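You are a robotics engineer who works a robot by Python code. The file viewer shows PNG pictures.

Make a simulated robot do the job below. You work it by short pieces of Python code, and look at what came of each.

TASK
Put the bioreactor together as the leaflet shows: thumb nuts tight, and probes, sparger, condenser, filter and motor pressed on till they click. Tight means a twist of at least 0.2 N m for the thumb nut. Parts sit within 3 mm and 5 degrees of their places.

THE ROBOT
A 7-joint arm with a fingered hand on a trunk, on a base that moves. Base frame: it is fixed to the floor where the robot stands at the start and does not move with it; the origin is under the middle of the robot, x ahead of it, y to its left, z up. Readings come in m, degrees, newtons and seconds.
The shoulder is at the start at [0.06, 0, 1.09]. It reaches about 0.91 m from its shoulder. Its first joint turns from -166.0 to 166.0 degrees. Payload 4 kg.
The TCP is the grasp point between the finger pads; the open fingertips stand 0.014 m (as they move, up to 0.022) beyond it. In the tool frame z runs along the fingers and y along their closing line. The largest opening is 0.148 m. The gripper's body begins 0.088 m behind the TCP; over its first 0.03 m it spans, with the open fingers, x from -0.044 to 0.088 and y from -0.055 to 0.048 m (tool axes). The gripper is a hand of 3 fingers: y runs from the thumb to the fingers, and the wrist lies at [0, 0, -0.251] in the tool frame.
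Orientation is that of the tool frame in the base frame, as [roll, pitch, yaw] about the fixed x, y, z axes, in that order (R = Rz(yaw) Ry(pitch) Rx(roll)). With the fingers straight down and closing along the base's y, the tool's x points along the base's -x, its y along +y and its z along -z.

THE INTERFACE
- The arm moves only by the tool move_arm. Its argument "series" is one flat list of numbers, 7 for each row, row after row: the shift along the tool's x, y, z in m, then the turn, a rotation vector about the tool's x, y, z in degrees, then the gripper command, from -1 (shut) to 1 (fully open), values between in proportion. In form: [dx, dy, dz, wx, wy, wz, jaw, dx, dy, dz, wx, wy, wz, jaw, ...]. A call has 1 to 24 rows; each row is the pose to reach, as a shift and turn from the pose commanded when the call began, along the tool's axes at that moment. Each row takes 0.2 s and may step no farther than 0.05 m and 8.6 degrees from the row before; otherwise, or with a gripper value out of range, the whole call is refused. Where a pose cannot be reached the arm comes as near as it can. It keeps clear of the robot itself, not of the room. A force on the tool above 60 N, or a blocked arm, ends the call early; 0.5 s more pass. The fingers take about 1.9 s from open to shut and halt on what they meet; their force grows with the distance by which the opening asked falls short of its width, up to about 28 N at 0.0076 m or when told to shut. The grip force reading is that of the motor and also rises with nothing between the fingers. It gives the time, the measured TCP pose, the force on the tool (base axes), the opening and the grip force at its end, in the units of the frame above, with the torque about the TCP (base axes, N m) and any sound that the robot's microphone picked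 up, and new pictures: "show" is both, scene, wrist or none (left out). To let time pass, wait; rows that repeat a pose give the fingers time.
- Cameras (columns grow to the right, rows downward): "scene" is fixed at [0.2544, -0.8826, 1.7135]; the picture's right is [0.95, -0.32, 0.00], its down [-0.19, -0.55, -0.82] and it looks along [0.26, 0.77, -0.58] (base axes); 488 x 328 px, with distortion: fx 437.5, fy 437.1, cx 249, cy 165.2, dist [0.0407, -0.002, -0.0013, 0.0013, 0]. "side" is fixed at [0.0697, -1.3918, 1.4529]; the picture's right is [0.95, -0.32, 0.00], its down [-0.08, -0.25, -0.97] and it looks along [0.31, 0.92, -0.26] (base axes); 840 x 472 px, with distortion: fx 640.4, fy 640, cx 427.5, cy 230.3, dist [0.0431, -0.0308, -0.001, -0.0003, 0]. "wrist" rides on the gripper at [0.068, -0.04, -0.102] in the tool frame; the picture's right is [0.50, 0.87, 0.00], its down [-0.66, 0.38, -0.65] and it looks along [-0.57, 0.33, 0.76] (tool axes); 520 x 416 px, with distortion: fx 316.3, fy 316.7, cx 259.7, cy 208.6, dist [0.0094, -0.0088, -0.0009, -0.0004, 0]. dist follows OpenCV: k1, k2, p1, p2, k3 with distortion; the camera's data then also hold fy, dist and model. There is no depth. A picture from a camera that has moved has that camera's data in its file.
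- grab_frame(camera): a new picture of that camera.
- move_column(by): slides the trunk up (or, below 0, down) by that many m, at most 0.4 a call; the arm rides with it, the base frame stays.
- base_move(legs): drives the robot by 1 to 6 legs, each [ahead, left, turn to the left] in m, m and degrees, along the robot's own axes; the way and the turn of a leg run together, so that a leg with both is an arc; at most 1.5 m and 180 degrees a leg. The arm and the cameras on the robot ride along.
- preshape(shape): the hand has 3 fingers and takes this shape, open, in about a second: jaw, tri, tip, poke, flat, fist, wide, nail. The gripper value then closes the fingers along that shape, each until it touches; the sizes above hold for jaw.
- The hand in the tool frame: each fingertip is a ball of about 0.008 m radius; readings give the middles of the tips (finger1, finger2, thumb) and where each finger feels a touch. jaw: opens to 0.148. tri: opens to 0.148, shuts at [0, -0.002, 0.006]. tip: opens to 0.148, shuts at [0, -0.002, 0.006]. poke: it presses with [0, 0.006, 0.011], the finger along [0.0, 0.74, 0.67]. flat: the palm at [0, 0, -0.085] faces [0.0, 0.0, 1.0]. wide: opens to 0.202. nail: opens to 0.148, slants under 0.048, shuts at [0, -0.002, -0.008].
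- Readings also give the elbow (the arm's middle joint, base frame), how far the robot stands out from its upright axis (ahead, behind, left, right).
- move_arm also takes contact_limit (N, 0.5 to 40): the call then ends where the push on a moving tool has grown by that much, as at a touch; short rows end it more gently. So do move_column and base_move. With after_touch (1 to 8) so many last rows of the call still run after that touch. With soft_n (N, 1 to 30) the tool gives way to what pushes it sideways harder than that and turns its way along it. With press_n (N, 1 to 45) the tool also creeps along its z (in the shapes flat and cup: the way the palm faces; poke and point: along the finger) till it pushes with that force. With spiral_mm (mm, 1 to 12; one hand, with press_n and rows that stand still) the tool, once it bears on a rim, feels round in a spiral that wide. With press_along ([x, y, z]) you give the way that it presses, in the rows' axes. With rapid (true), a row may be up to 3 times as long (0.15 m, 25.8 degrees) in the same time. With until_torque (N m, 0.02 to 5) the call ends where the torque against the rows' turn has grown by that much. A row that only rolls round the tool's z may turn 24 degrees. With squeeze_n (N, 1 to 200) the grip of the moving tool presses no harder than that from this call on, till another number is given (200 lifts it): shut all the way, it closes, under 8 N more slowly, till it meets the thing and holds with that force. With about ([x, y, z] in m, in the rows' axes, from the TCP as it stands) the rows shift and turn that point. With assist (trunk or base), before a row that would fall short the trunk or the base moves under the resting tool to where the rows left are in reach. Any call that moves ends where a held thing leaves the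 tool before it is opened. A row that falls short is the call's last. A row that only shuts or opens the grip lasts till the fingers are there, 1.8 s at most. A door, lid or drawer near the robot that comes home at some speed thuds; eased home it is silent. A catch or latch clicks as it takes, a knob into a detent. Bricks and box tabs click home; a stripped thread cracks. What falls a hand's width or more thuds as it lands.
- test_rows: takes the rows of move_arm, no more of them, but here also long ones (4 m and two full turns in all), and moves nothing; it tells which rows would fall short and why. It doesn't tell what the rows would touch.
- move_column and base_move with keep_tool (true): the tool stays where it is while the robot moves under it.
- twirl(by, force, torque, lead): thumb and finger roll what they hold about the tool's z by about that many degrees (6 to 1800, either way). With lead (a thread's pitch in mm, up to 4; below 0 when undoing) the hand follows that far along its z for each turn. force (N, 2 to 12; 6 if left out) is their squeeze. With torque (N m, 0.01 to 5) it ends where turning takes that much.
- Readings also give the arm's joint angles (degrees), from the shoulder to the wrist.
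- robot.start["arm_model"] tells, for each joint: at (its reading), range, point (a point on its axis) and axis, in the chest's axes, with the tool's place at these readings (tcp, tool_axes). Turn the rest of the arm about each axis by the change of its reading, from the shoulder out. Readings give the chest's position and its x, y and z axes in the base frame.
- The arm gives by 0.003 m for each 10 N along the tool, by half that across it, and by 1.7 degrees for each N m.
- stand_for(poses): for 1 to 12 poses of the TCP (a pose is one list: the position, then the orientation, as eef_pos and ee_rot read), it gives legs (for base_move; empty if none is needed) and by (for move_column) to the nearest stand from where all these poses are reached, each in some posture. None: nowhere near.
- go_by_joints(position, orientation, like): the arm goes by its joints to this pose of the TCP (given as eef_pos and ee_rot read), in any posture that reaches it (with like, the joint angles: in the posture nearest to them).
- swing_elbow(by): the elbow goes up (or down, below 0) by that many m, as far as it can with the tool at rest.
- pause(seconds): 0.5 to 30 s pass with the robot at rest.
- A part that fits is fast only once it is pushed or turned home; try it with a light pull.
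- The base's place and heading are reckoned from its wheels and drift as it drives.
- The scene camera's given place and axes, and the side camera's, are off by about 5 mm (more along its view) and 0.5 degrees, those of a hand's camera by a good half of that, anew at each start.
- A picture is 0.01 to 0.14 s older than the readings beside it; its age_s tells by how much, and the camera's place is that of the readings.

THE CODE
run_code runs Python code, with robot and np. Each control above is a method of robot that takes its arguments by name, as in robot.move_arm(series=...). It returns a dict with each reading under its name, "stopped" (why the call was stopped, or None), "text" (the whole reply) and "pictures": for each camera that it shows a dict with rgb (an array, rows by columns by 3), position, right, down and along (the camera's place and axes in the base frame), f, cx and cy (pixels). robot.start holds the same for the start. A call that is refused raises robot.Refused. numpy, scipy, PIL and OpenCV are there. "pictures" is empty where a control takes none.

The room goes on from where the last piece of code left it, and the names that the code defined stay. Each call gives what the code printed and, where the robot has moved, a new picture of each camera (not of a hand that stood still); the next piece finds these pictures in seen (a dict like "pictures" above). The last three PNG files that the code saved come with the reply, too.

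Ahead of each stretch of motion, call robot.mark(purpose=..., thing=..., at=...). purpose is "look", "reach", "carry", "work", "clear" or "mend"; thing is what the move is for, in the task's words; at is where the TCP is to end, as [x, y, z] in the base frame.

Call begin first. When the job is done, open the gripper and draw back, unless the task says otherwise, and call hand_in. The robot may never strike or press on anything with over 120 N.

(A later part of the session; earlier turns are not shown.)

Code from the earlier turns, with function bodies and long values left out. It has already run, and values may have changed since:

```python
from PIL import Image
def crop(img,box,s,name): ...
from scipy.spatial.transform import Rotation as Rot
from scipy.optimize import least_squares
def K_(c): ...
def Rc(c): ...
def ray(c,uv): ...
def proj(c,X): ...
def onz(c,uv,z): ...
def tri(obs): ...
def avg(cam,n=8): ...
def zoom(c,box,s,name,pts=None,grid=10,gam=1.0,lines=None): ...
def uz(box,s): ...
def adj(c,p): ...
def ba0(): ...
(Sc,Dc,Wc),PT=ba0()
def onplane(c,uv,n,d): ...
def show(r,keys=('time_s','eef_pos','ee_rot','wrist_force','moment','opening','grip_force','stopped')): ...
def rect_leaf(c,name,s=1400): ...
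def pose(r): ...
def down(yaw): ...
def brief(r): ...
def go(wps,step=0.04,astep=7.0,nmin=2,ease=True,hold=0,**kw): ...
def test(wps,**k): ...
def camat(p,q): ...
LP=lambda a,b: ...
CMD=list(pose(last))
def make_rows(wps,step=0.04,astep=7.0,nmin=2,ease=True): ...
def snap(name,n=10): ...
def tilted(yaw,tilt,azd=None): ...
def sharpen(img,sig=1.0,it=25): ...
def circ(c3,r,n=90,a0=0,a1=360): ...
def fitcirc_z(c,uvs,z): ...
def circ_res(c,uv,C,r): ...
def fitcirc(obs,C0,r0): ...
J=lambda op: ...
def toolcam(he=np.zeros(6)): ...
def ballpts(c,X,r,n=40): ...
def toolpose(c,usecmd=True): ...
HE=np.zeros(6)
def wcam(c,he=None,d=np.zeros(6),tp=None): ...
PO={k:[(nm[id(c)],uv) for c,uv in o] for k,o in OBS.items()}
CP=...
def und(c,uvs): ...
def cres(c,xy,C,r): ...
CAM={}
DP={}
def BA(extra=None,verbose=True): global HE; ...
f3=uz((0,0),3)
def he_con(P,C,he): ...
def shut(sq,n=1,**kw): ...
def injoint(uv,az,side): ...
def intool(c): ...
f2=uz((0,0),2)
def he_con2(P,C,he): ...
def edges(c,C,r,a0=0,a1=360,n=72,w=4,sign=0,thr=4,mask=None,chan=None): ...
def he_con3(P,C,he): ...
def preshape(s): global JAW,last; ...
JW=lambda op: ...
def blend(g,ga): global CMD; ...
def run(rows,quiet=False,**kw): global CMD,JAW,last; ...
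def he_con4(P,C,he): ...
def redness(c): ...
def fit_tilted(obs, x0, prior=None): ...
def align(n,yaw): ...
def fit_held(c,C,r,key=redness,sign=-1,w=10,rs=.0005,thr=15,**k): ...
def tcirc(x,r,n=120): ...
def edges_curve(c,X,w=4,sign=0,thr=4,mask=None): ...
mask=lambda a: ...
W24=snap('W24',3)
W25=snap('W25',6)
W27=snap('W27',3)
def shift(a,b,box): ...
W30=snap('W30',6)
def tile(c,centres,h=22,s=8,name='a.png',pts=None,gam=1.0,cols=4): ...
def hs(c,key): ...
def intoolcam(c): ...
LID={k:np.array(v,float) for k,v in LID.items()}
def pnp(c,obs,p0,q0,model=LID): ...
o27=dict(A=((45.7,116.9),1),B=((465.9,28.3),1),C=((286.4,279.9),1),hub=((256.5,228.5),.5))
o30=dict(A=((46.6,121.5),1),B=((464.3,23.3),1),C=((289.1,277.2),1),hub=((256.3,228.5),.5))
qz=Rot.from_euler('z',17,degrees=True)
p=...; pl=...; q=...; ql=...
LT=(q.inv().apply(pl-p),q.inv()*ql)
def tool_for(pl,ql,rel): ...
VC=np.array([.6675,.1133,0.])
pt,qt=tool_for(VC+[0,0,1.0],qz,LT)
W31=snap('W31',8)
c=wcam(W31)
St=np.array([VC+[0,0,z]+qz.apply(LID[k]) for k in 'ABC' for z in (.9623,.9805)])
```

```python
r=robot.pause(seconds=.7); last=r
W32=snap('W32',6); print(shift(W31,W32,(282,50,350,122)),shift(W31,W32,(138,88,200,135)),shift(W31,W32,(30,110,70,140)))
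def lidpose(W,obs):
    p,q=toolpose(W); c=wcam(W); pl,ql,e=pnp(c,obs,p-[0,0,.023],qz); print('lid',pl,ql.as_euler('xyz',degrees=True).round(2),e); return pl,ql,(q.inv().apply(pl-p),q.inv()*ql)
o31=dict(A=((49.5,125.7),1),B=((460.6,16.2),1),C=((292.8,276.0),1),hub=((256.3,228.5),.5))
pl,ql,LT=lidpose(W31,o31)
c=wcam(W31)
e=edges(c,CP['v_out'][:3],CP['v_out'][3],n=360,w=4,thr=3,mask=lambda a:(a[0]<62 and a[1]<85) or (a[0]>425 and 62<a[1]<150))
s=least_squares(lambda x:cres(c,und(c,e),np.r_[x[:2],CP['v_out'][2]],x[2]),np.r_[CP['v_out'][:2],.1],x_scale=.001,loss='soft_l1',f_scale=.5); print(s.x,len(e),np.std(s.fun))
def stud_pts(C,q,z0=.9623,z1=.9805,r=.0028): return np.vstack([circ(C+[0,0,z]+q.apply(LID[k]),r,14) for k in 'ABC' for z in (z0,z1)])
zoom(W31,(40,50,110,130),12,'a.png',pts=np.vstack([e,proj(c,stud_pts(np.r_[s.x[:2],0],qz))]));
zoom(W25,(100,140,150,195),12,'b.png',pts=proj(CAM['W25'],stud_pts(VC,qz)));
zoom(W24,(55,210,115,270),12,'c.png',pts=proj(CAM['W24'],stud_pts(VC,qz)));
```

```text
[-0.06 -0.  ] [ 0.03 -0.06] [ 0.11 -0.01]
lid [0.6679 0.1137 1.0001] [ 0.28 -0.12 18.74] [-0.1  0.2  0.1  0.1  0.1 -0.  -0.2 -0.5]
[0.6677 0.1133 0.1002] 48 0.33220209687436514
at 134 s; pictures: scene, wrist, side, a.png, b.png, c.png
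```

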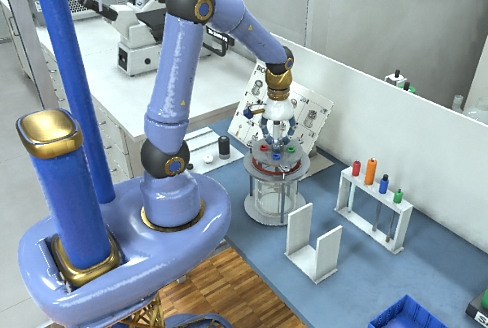

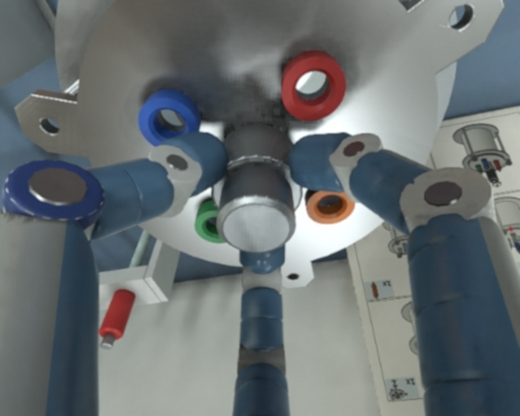

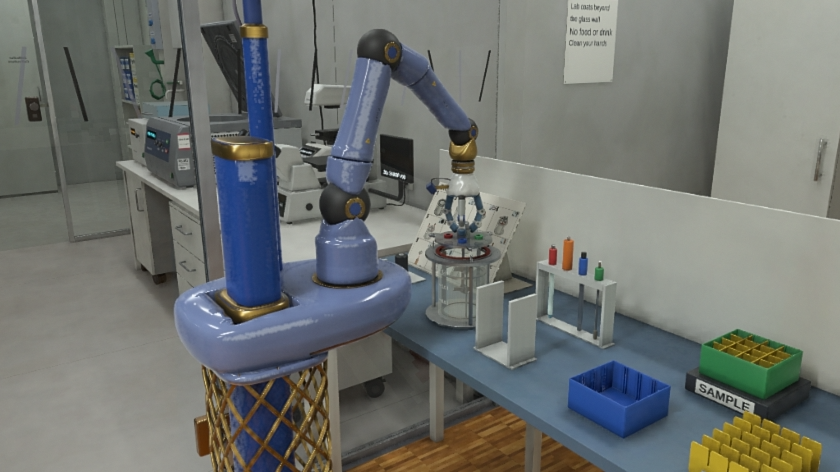

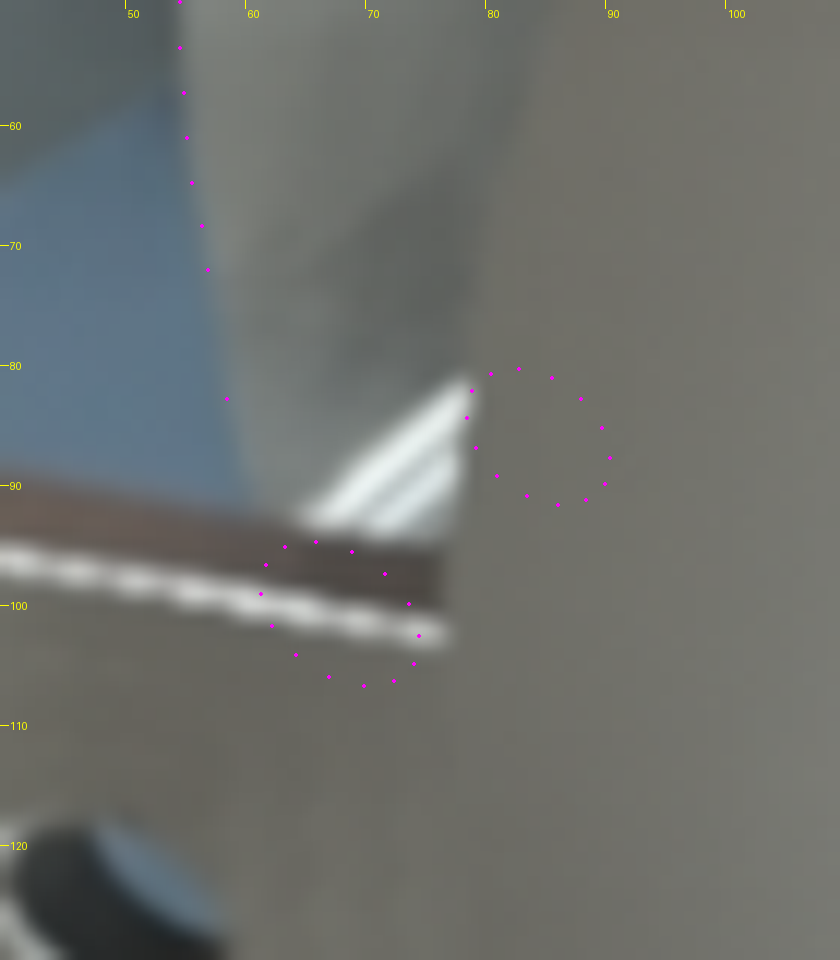

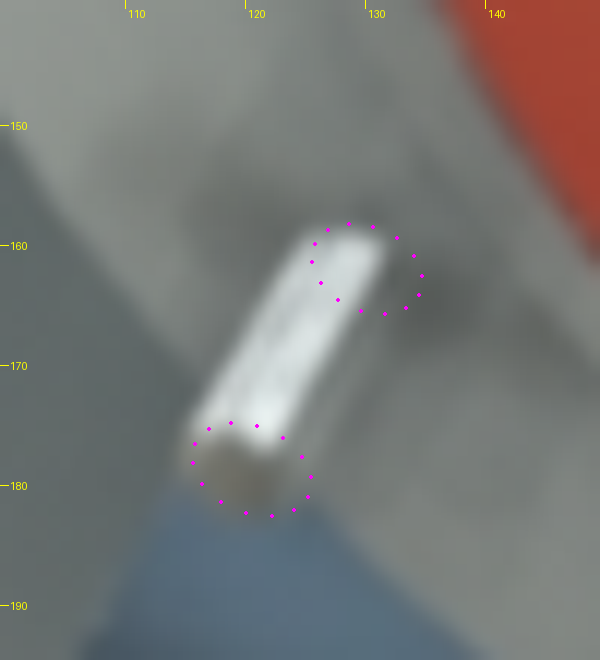

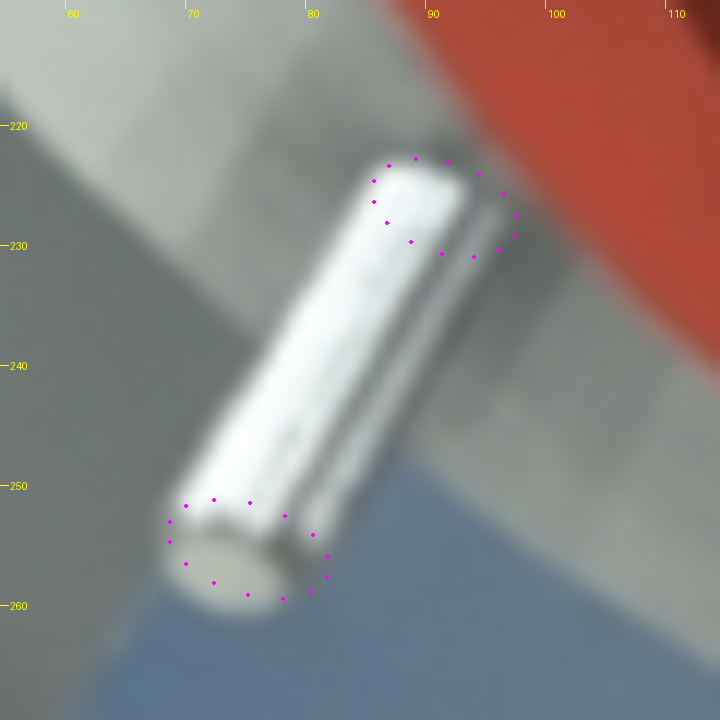

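```python
def track(Wa,Wb,obs,h=16):
    o={}
    for k,(uv,w) in obs.items():
        hh=32 if k=='hub' else (9 if k=='C' else h); u,v=int(round(uv[0])),int(round(uv[1])); d=shift(Wa,Wb,(max(0,u-hh),max(0,v-hh),u+hh,v+hh))
        if d is not None: o[k]=(np.array(uv)+d,w)
    return o
def correct(W,pl,ql,ptar,qtar):
    """tool target so that the thing at (pl,ql), as seen in picture W, comes to (ptar,qtar)"""
    p,q=toolpose(W); dq=qtar*ql.inv(); pn=np.array(ptar)+dq.apply(p-pl)
    return CMD[0]+(pn-p), dq*CMD[1]
q169=Rot.from_euler('z',16.9,degrees=True)
pt,qt=correct(W31,pl,ql,[.6677,.1133,.9905],q169); print(pt,qt.as_euler('xyz',degrees=True))
r=go([(pt,qt,None)],step=.003,astep=.8)
W33=snap('W33',6); o33=track(W31,W33,o31); print(o33); pl,ql,LT=lidpose(W33,o33)
c=wcam(W33)
e=edges(c,CP['v_out'][:3],CP['v_out'][3],n=360,w=4,thr=3,mask=lambda a:(a[0]<62 and a[1]<85) or (a[0]>425 and 72<a[1]<165))
s=least_squares(lambda x:cres(c,und(c,e),np.r_[x[:2],CP['v_out'][2]],x[2]),np.r_[CP['v_out'][:2],.1],x_scale=.001,loss='soft_l1',f_scale=.5); print(s.x,len(e),np.std(s.fun))
zoom(W33,(0,0,520,300),3,'a.png',grid=20,pts=np.vstack([e,proj(c,stud_pts(np.r_[s.x[:2],0],q169))]));
```

```text
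[0.6665 0.1147 1.0144] [179.9262   0.5648 152.217 ]
time_s: 135.0 | eef_pos: [0.6664, 0.1131, 1.0151] | ee_rot: [180.0, 0.9, 152.3] | wrist_force: [-0.5, -0.8, -11.7] | moment: [0.01, 0.05, 0.01] | opening: 0.0331 | grip_force: 25.2 | touch: [[0.013, 0.0074, 0.005], [-0.017, 0.0104, 0.0045], [-0.0001, -0.0194, 0.0055]] | joint angles: [3.0, 11.7, 9.3, 122.7, -3.4, 45.4, -36.9] | joints allow a turn about the tool's z of: [220.0, -190.0]
   meas-cmd mm [-0.1 -1.6  0.7] deg [-0.22 -0.26  0.08]
{'A': (array([ 49.5 , 124.79]), 1), 'B': (array([461.14,  17.62]), 1), 'C': (array([292.1 , 276.32]), 1), 'hub': (array([256. , 228.5]), 0.5)}
lid [0.6672 0.1126 0.9899] [-0.15 -0.16 16.58] [-0.1  0.1  0.1  0.1  0.2 -0.  -0.2 -0.4]
[0.6663 0.1134 0.0991] 47 0.2145678396351539
at 135 s; pictures: scene, wrist, side, a.png
```

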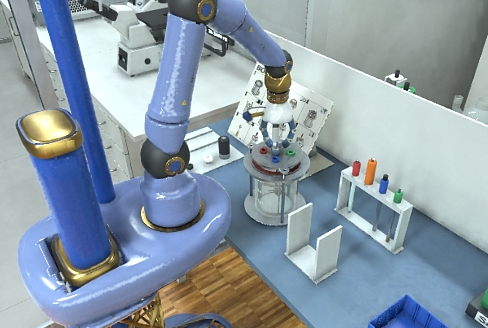

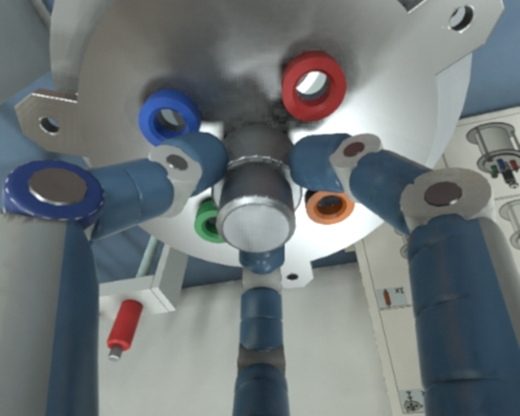

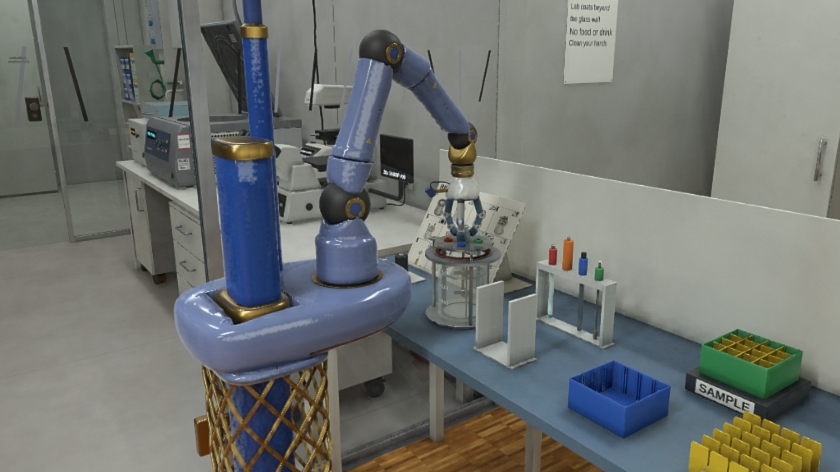

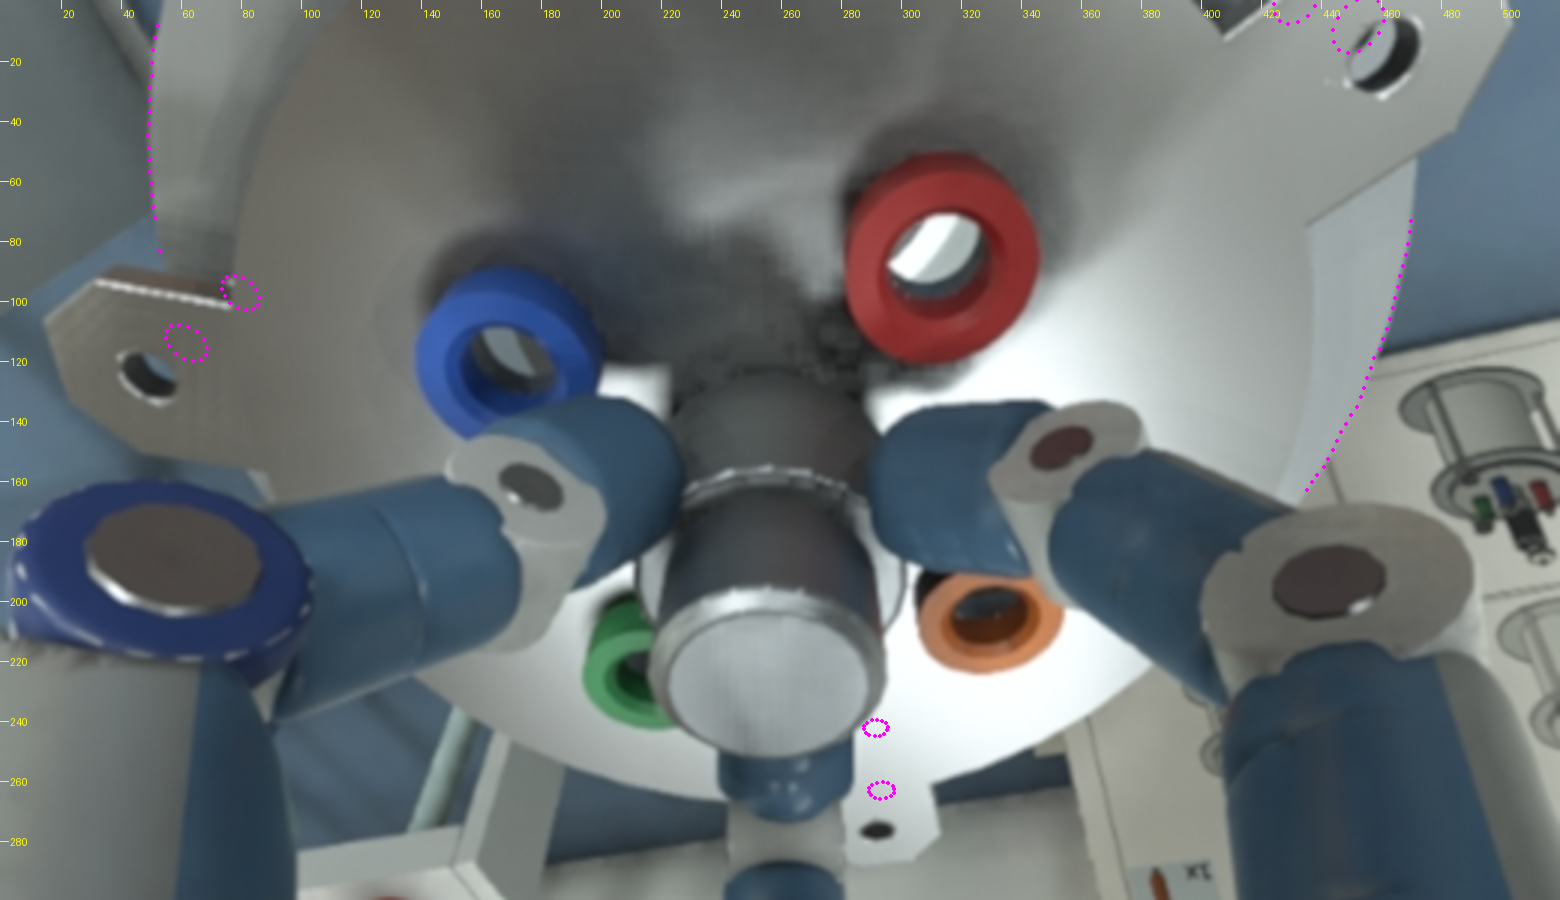

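```python
s=least_squares(lambda x:cres(c,und(c,e),x,.1002),CP['v_out'][:3],x_scale=.001,loss='soft_l1',f_scale=.5); print(s.x,np.std(s.fun))
tar=np.array([s.x[0],s.x[1],pl[2]-.001]); print('offset mm',(tar-pl)*1e3)
pt,qt=correct(W33,pl,ql,tar,q169)
r=go([(pt,qt,None),(pt+[0,0,-.024],qt,None)],step=.002,ease=False,contact_limit=5)
W34=snap('W34',4); zoom(W34,(0,0,520,300),3,'a.png',grid=20);
```

```text
[0.6671 0.1134 0.9608] 0.21456783962869072
offset mm [-0.0983  0.8878 -1.    ]
time_s: 137.8 | eef_pos: [0.6656, 0.1143, 0.998] | ee_rot: [-179.8, 0.1, 152.3] | wrist_force: [0.3, -0.7, -10.5] | moment: [0.01, 0.0, 0.05] | opening: 0.0334 | grip_force: 25.0 | touch: [[0.0134, 0.0076, 0.005], [-0.0166, 0.0102, 0.0051], [-0.0009, -0.0183, 0.0053]] | joint angles: [2.9, 14.0, 9.2, 123.3, -3.5, 42.9, -36.8] | joints allow a turn about the tool's z of: [270.0, -190.0] | stopped in row 12: the force on the tool changed by as much as was asked; the commanded pose now lies on the row's line, as far along as the tool got
   meas-cmd mm [-0.9 -1.3  8.6] deg [-0.13  0.34 -0.24]
   (CMD reset)
at 138 s; pictures: scene, wrist, side, a.png
```

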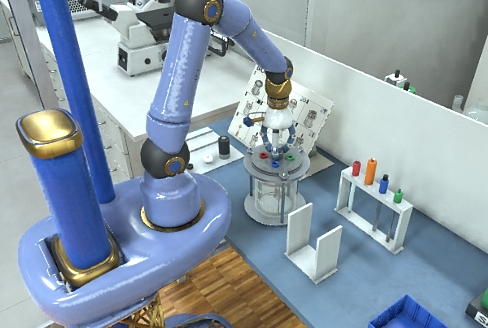

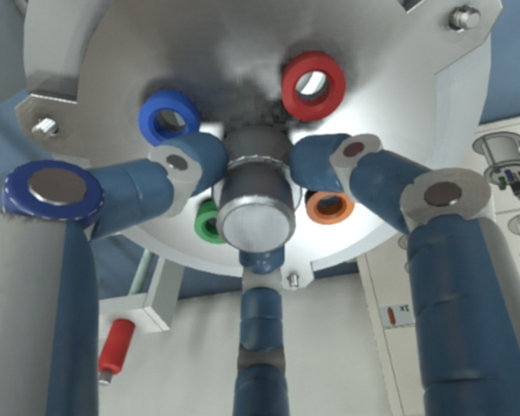

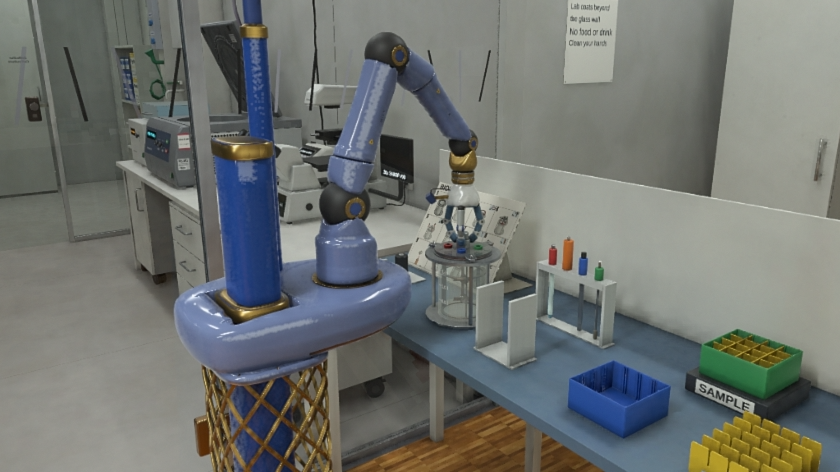

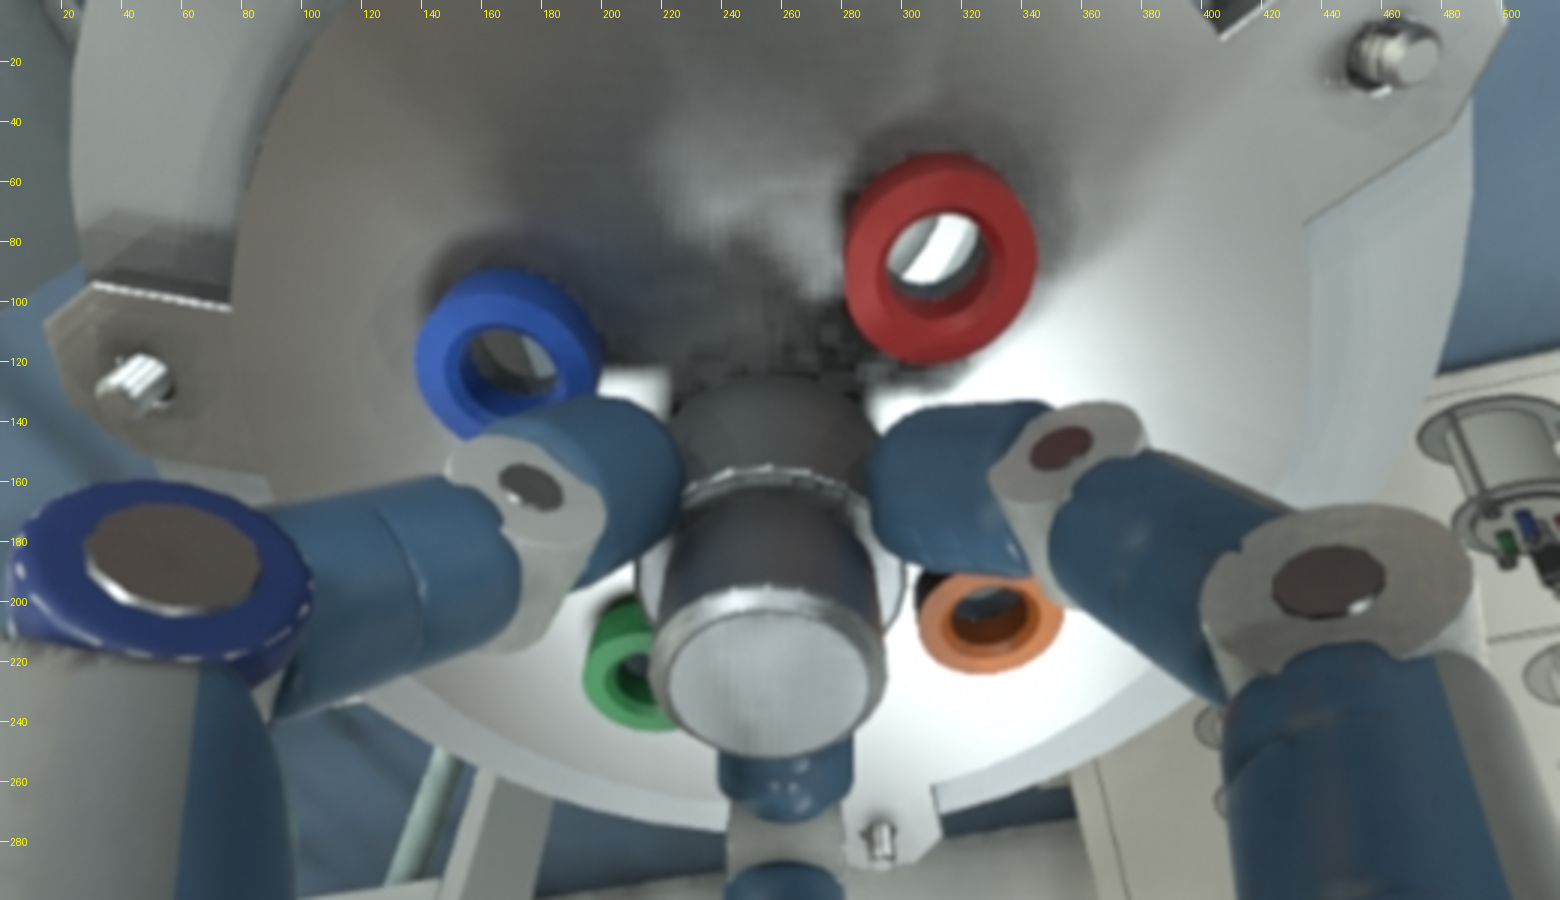

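```python
p=CMD[0].copy()
r=go([(p+[0,0,-.004],None,None)],step=.0015,ease=False,hold=2)
```

```text
time_s: 138.9 | eef_pos: [0.6673, 0.1158, 0.998] | ee_rot: [-179.8, 0.2, 152.3] | wrist_force: [1.8, -1.6, 0.5] | mean force: [1.52, -0.66, 0.14] | moment: [-0.01, 0.02, 0.0] | opening: 0.0337 | grip_force: 24.2 | touch: [[0.0126, 0.0076, 0.0049], [-0.0177, 0.01, 0.0047], [-0.0019, -0.0178, 0.0047]] | joint angles: [2.8, 14.1, 9.2, 123.4, -3.6, 42.6, -36.6] | joints allow a turn about the tool's z of: [270.0, -190.0]
   meas-cmd mm [1.7 1.5 4. ] deg [-0.05 -0.09 -0.  ]
at 139 s; pictures: scene, wrist, side
```

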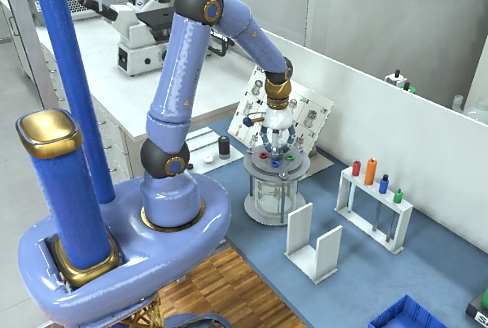

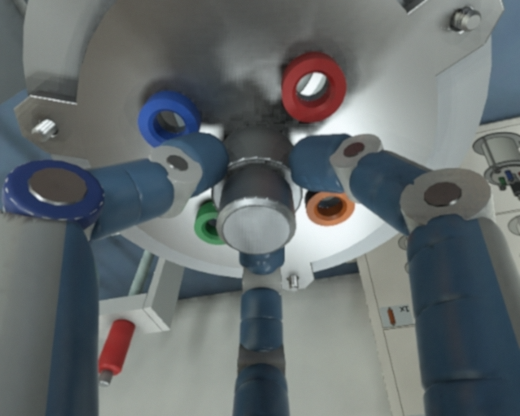

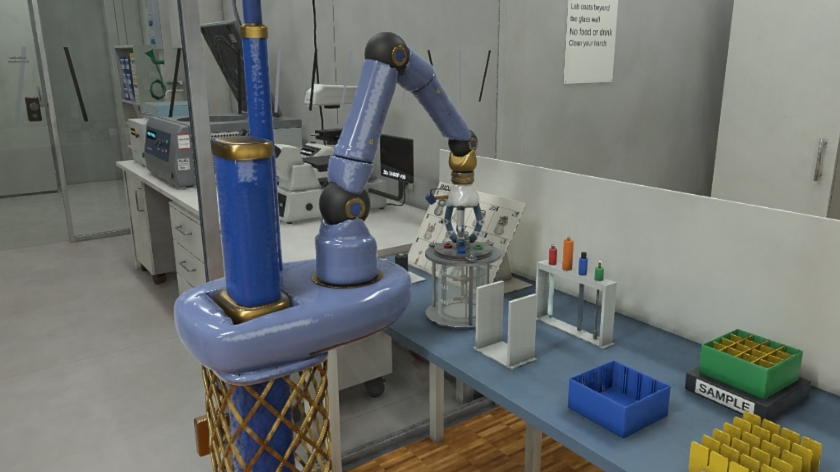

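```python
robot.mark(purpose='clear',thing='lid',at=[.667,.115,1.07])
run([[0,0,0,0,0,0,J(.05)]],quiet=True)
p=CMD[0].copy()
r=go([(p+[0,0,.035],None,J(.055)),([.66,.125,1.07],down(155),J(.055))],step=.025)
W35=snap('W35',8); zoom(W35,(0,0,520,416),3,'a.png',grid=20);
D35=avg('side',8); zoom(D35,(415,225,515,280),12,'b.png'); zoom(D35,(460,270,560,330),12,'c.png');
```

```text
time_s: 142.8 | eef_pos: [0.6575, 0.1258, 1.0674] | ee_rot: [179.9, 0.0, 155.4] | wrist_force: [0.6, 0.2, -0.1] | moment: [0.02, 0.03, -0.02] | opening: 0.0547 | grip_force: 0.1 | joint angles: [2.7, 6.4, 10.6, 118.7, -1.4, 54.9, -39.8] | joints allow a turn about the tool's z of: [210.0, -130.0]
   meas-cmd mm [-2.5  0.8 -2.6] deg [ 0.09 -0.04  0.4 ]
at 143 s; pictures: scene, wrist, side, a.png, b.png, c.png
```

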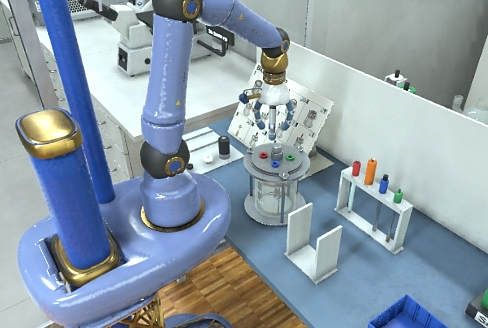

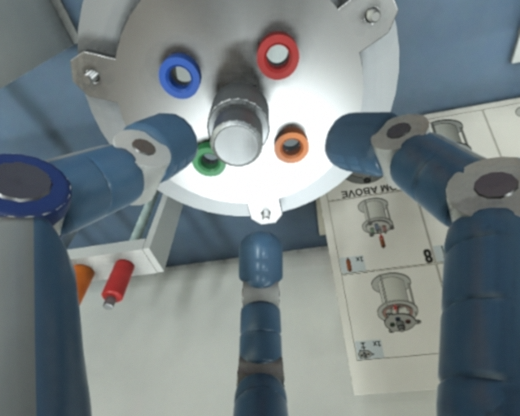

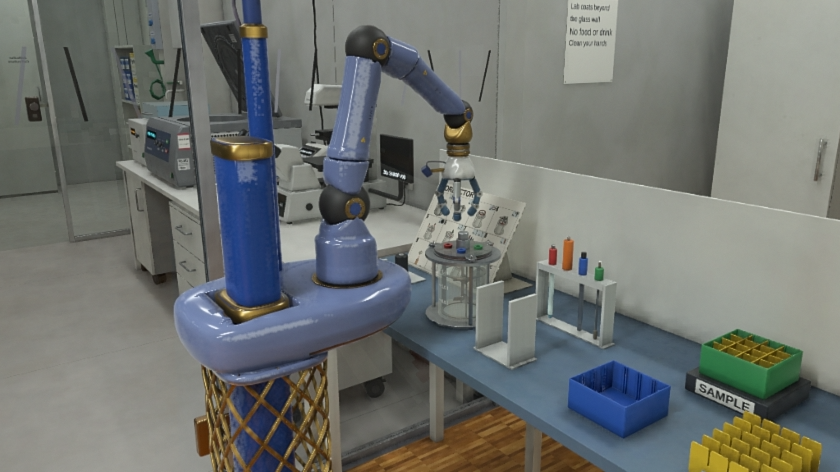

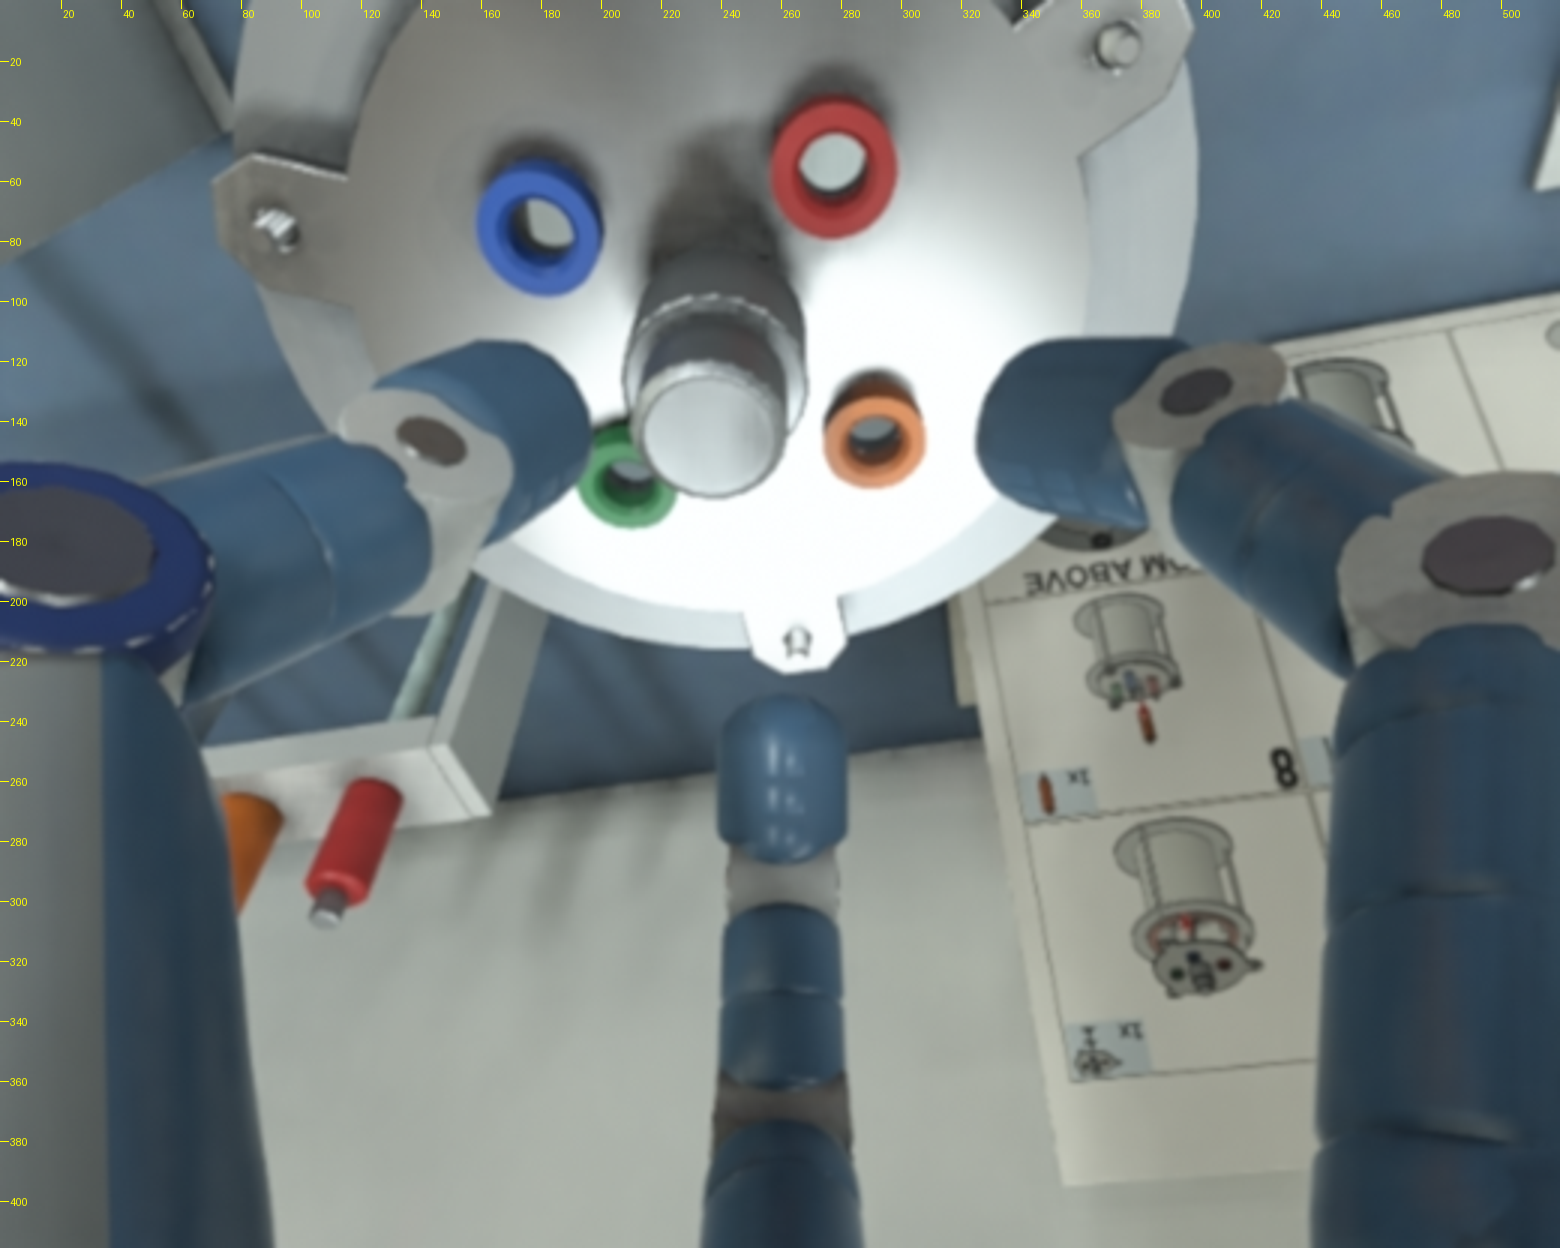

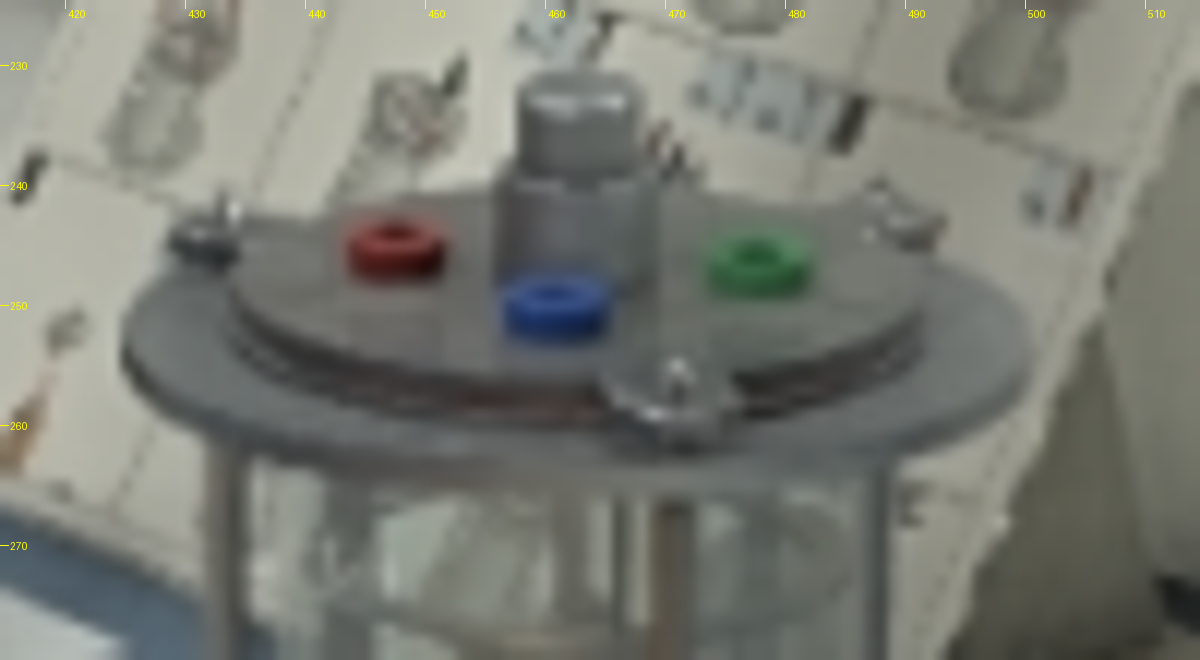

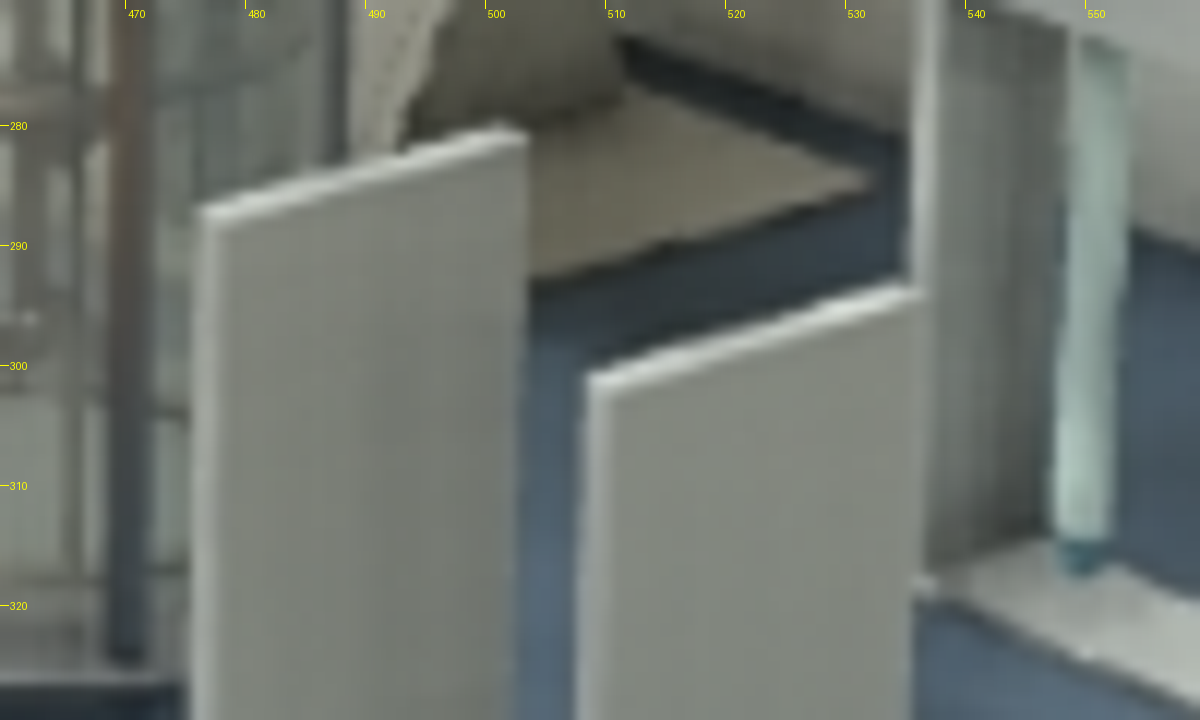

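```python
o35=dict(red=(f3(833,170),1),blue=(f3(538,231),1),orange=(f3(874,441),1),green=(f3(627,487),.5),hub=(f3(711,435),1),A=(f3(277,228),.5),B=(f3(1115,47),.5),C=(f3(796,639),.5))
pl,ql,_=lidpose(W35,o35); LIDP=(pl,ql)
PO['studA_top'].append(('W34',f3(122,398))); PO['studB_top']+=[('W34',f3(1415,59)),('W35',f3(1123,46))]; PO['studC_top']+=[('W34',f3(882,858)),('W35',f3(798,651))]; PO['studA_top'].append(('W35',f3(270,237)))
PO['red_top'].append(('W35',f3(326,917)))
robot.mark(purpose='reach',thing='thumb nut',at=[.452,.396,.802])
r=go([([.56,.27,1.03],down(150),J(.05)),([.455,.39,.90],down(146),J(.045)),([.452,.396,.85],down(145),J(.045))])
W36=snap('W36',8); zoom(W36,(0,0,520,416),3,'a.png',grid=20,gam=.7,pts=proj(wcam(W36),[PT['nut1'],PT['nut2'],PT['filter_top'],PT['motor_top']]));
```

```text
lid [0.6673 0.113  0.9735] [-0.6   0.32 16.41] [ 0.5  0.4 -0.3  0.8 -0.   0.4 -0.1 -0.3 -0.1 -0.6 -0.1 -0.5 -0.  -0.7 -0.1 -0.4]
time_s: 145.6 | eef_pos: [0.4519, 0.3961, 0.8471] | ee_rot: [179.8, 0.1, 145.4] | wrist_force: [0.8, 0.6, -0.3] | moment: [0.02, -0.01, 0.01] | opening: 0.0441 | grip_force: 0.1 | joint angles: [-45.7, 43.2, 13.7, 110.4, -20.1, 28.6, 35.2] | joints allow a turn about the tool's z of: [200.0, -240.0]
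   meas-cmd mm [-0.1  0.1 -2.9] deg [ 0.11 -0.2   0.4 ]
at 146 s; pictures: scene, wrist, side, a.png
```

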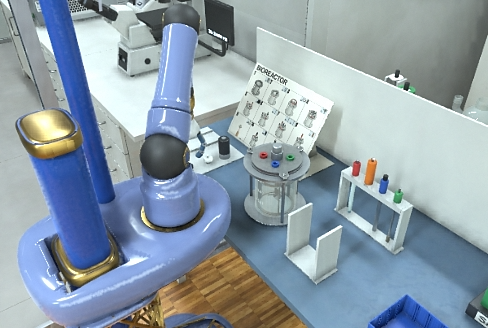

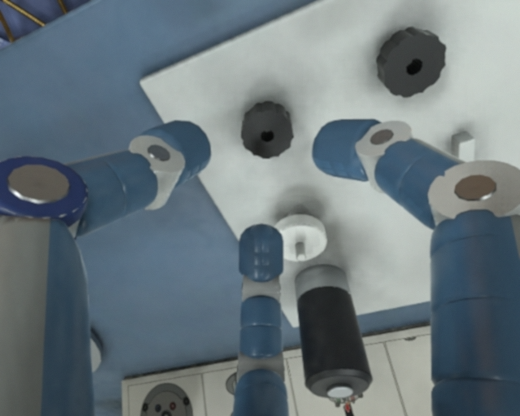

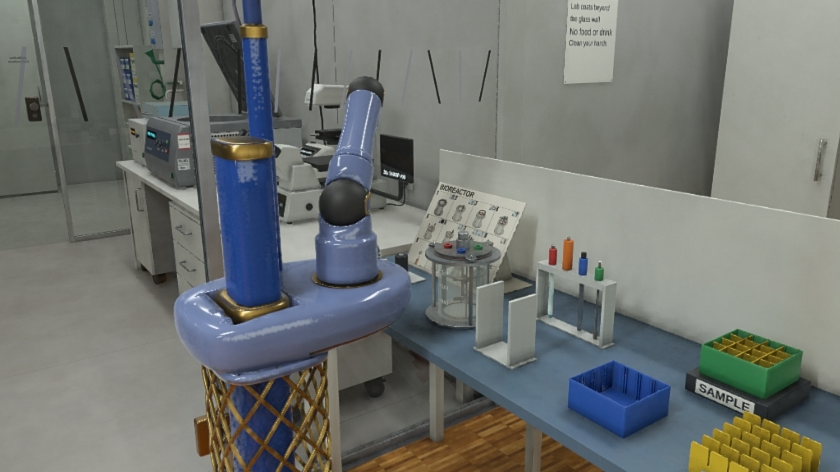

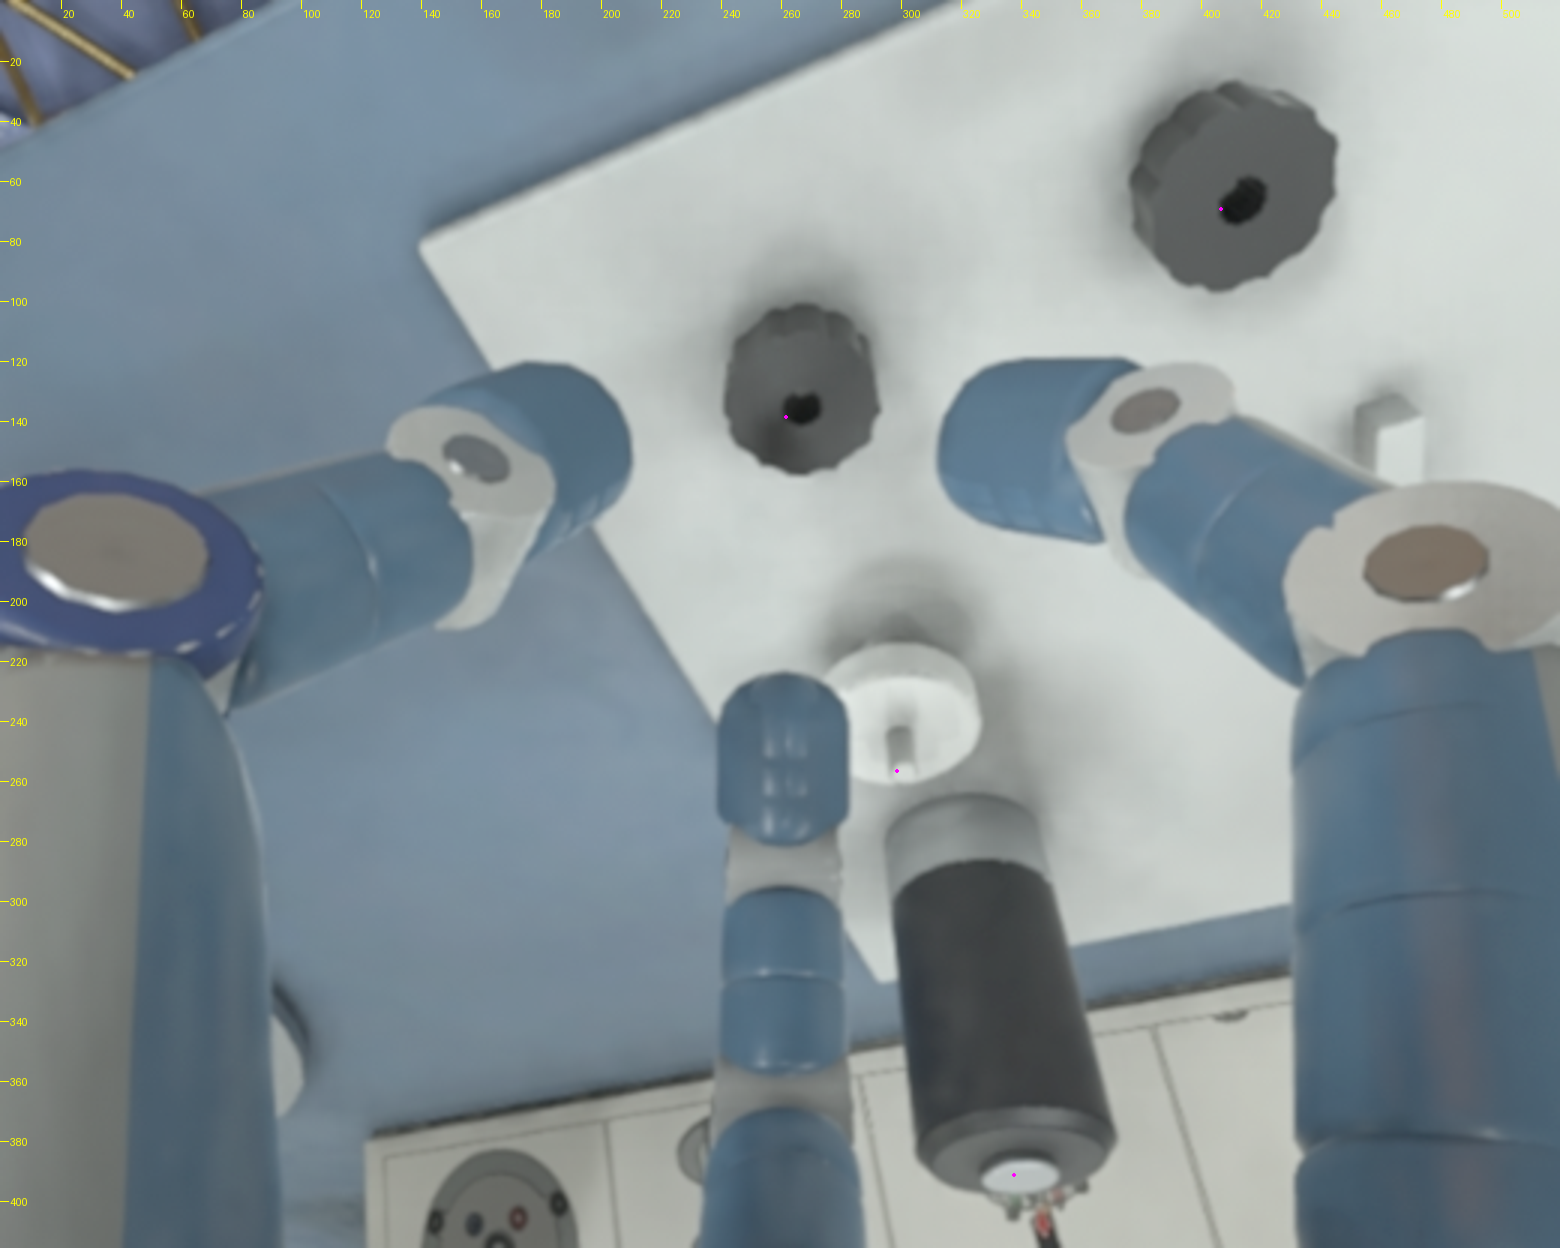

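```python
for k,uv in dict(nut1=(802,408),nut2=(1242,200),filter_top=(903,772),motor_top=(1020,1176),tray_near=(418,245),tray_right=(880,982)).items(): PO[k].append(('W36',f3(*uv)))
PO['nut1'].append(('W17',f2(46,524))); PO['filter_top']+=[('W17',f2(296,633)),('W15',f3(412,1115))]; PO['tray_right']+=[('W17',f2(611,669)),('W15',f3(937,1113))]
sp,sc=BA(he_con3,False)
for k in ('nut1','nut2','nut3','filter_top','motor_top','tray_near','tray_right','studA_top','studB_top','studC_top'): print(k,PT[k],(sp[k]*1e3).round(1))
c=CAM['W36']; print(DP['W36'])
print(fitcirc_z(c,[f3(*p) for p in [(724,405),(881,408),(800,475),(748,460),(850,462)]],PT['nut1'][2]))
zoom(W36,(225,85,310,170),10,'a.png',gam=.6,pts=np.vstack([proj(c,circ([*PT['nut1'][:2],z],.014,40)) for z in (PT['nut1'][2],.7865)]));
zoom(W36,(365,15,455,105),10,'b.png',gam=.6,pts=np.vstack([proj(c,circ([*PT['nut2'][:2],z],.014,40)) for z in (PT['nut2'][2],.7865)]));
```

```text
rms 0.73 HE mm [-3.1  1.7  4.3] +- [0.4 0.4 1.3] deg [ 0.15 -0.02 -0.24]
nut1 [0.4512 0.3985 0.8046] [0.5 0.5 1.4]
nut2 [0.4242 0.4623 0.8043] [0.7 0.7 1.8]
nut3 [0.3963 0.5456 0.8039] [1.3 4.2 3.4]
filter_top [0.5236 0.4137 0.8212] [0.5 0.4 1.4]
motor_top [0.5915 0.4331 0.8716] [0.7 0.4 1.4]
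tray_near [0.4267 0.3379 0.7877] [0.6 0.5 1.5]
tray_right [0.6656 0.4109 0.7881] [0.7 0.5 1.5]
studA_top [0.6551 0.0263 0.9812] [0.5 0.4 1.4]
studB_top [0.6088 0.1785 0.9798] [0.5 0.6 1.6]
studC_top [0.7529 0.1388 0.9799] [1.  0.3 1.6]
[ 0.0002 -0.0002 -0.0002  0.0001  0.0003  0.0007]
(array([0.4515, 0.3985, 0.8046]), np.float64(0.012831145215449742), np.float64(0.00021649127743306038))
at 146 s; pictures: a.png, b.png
```

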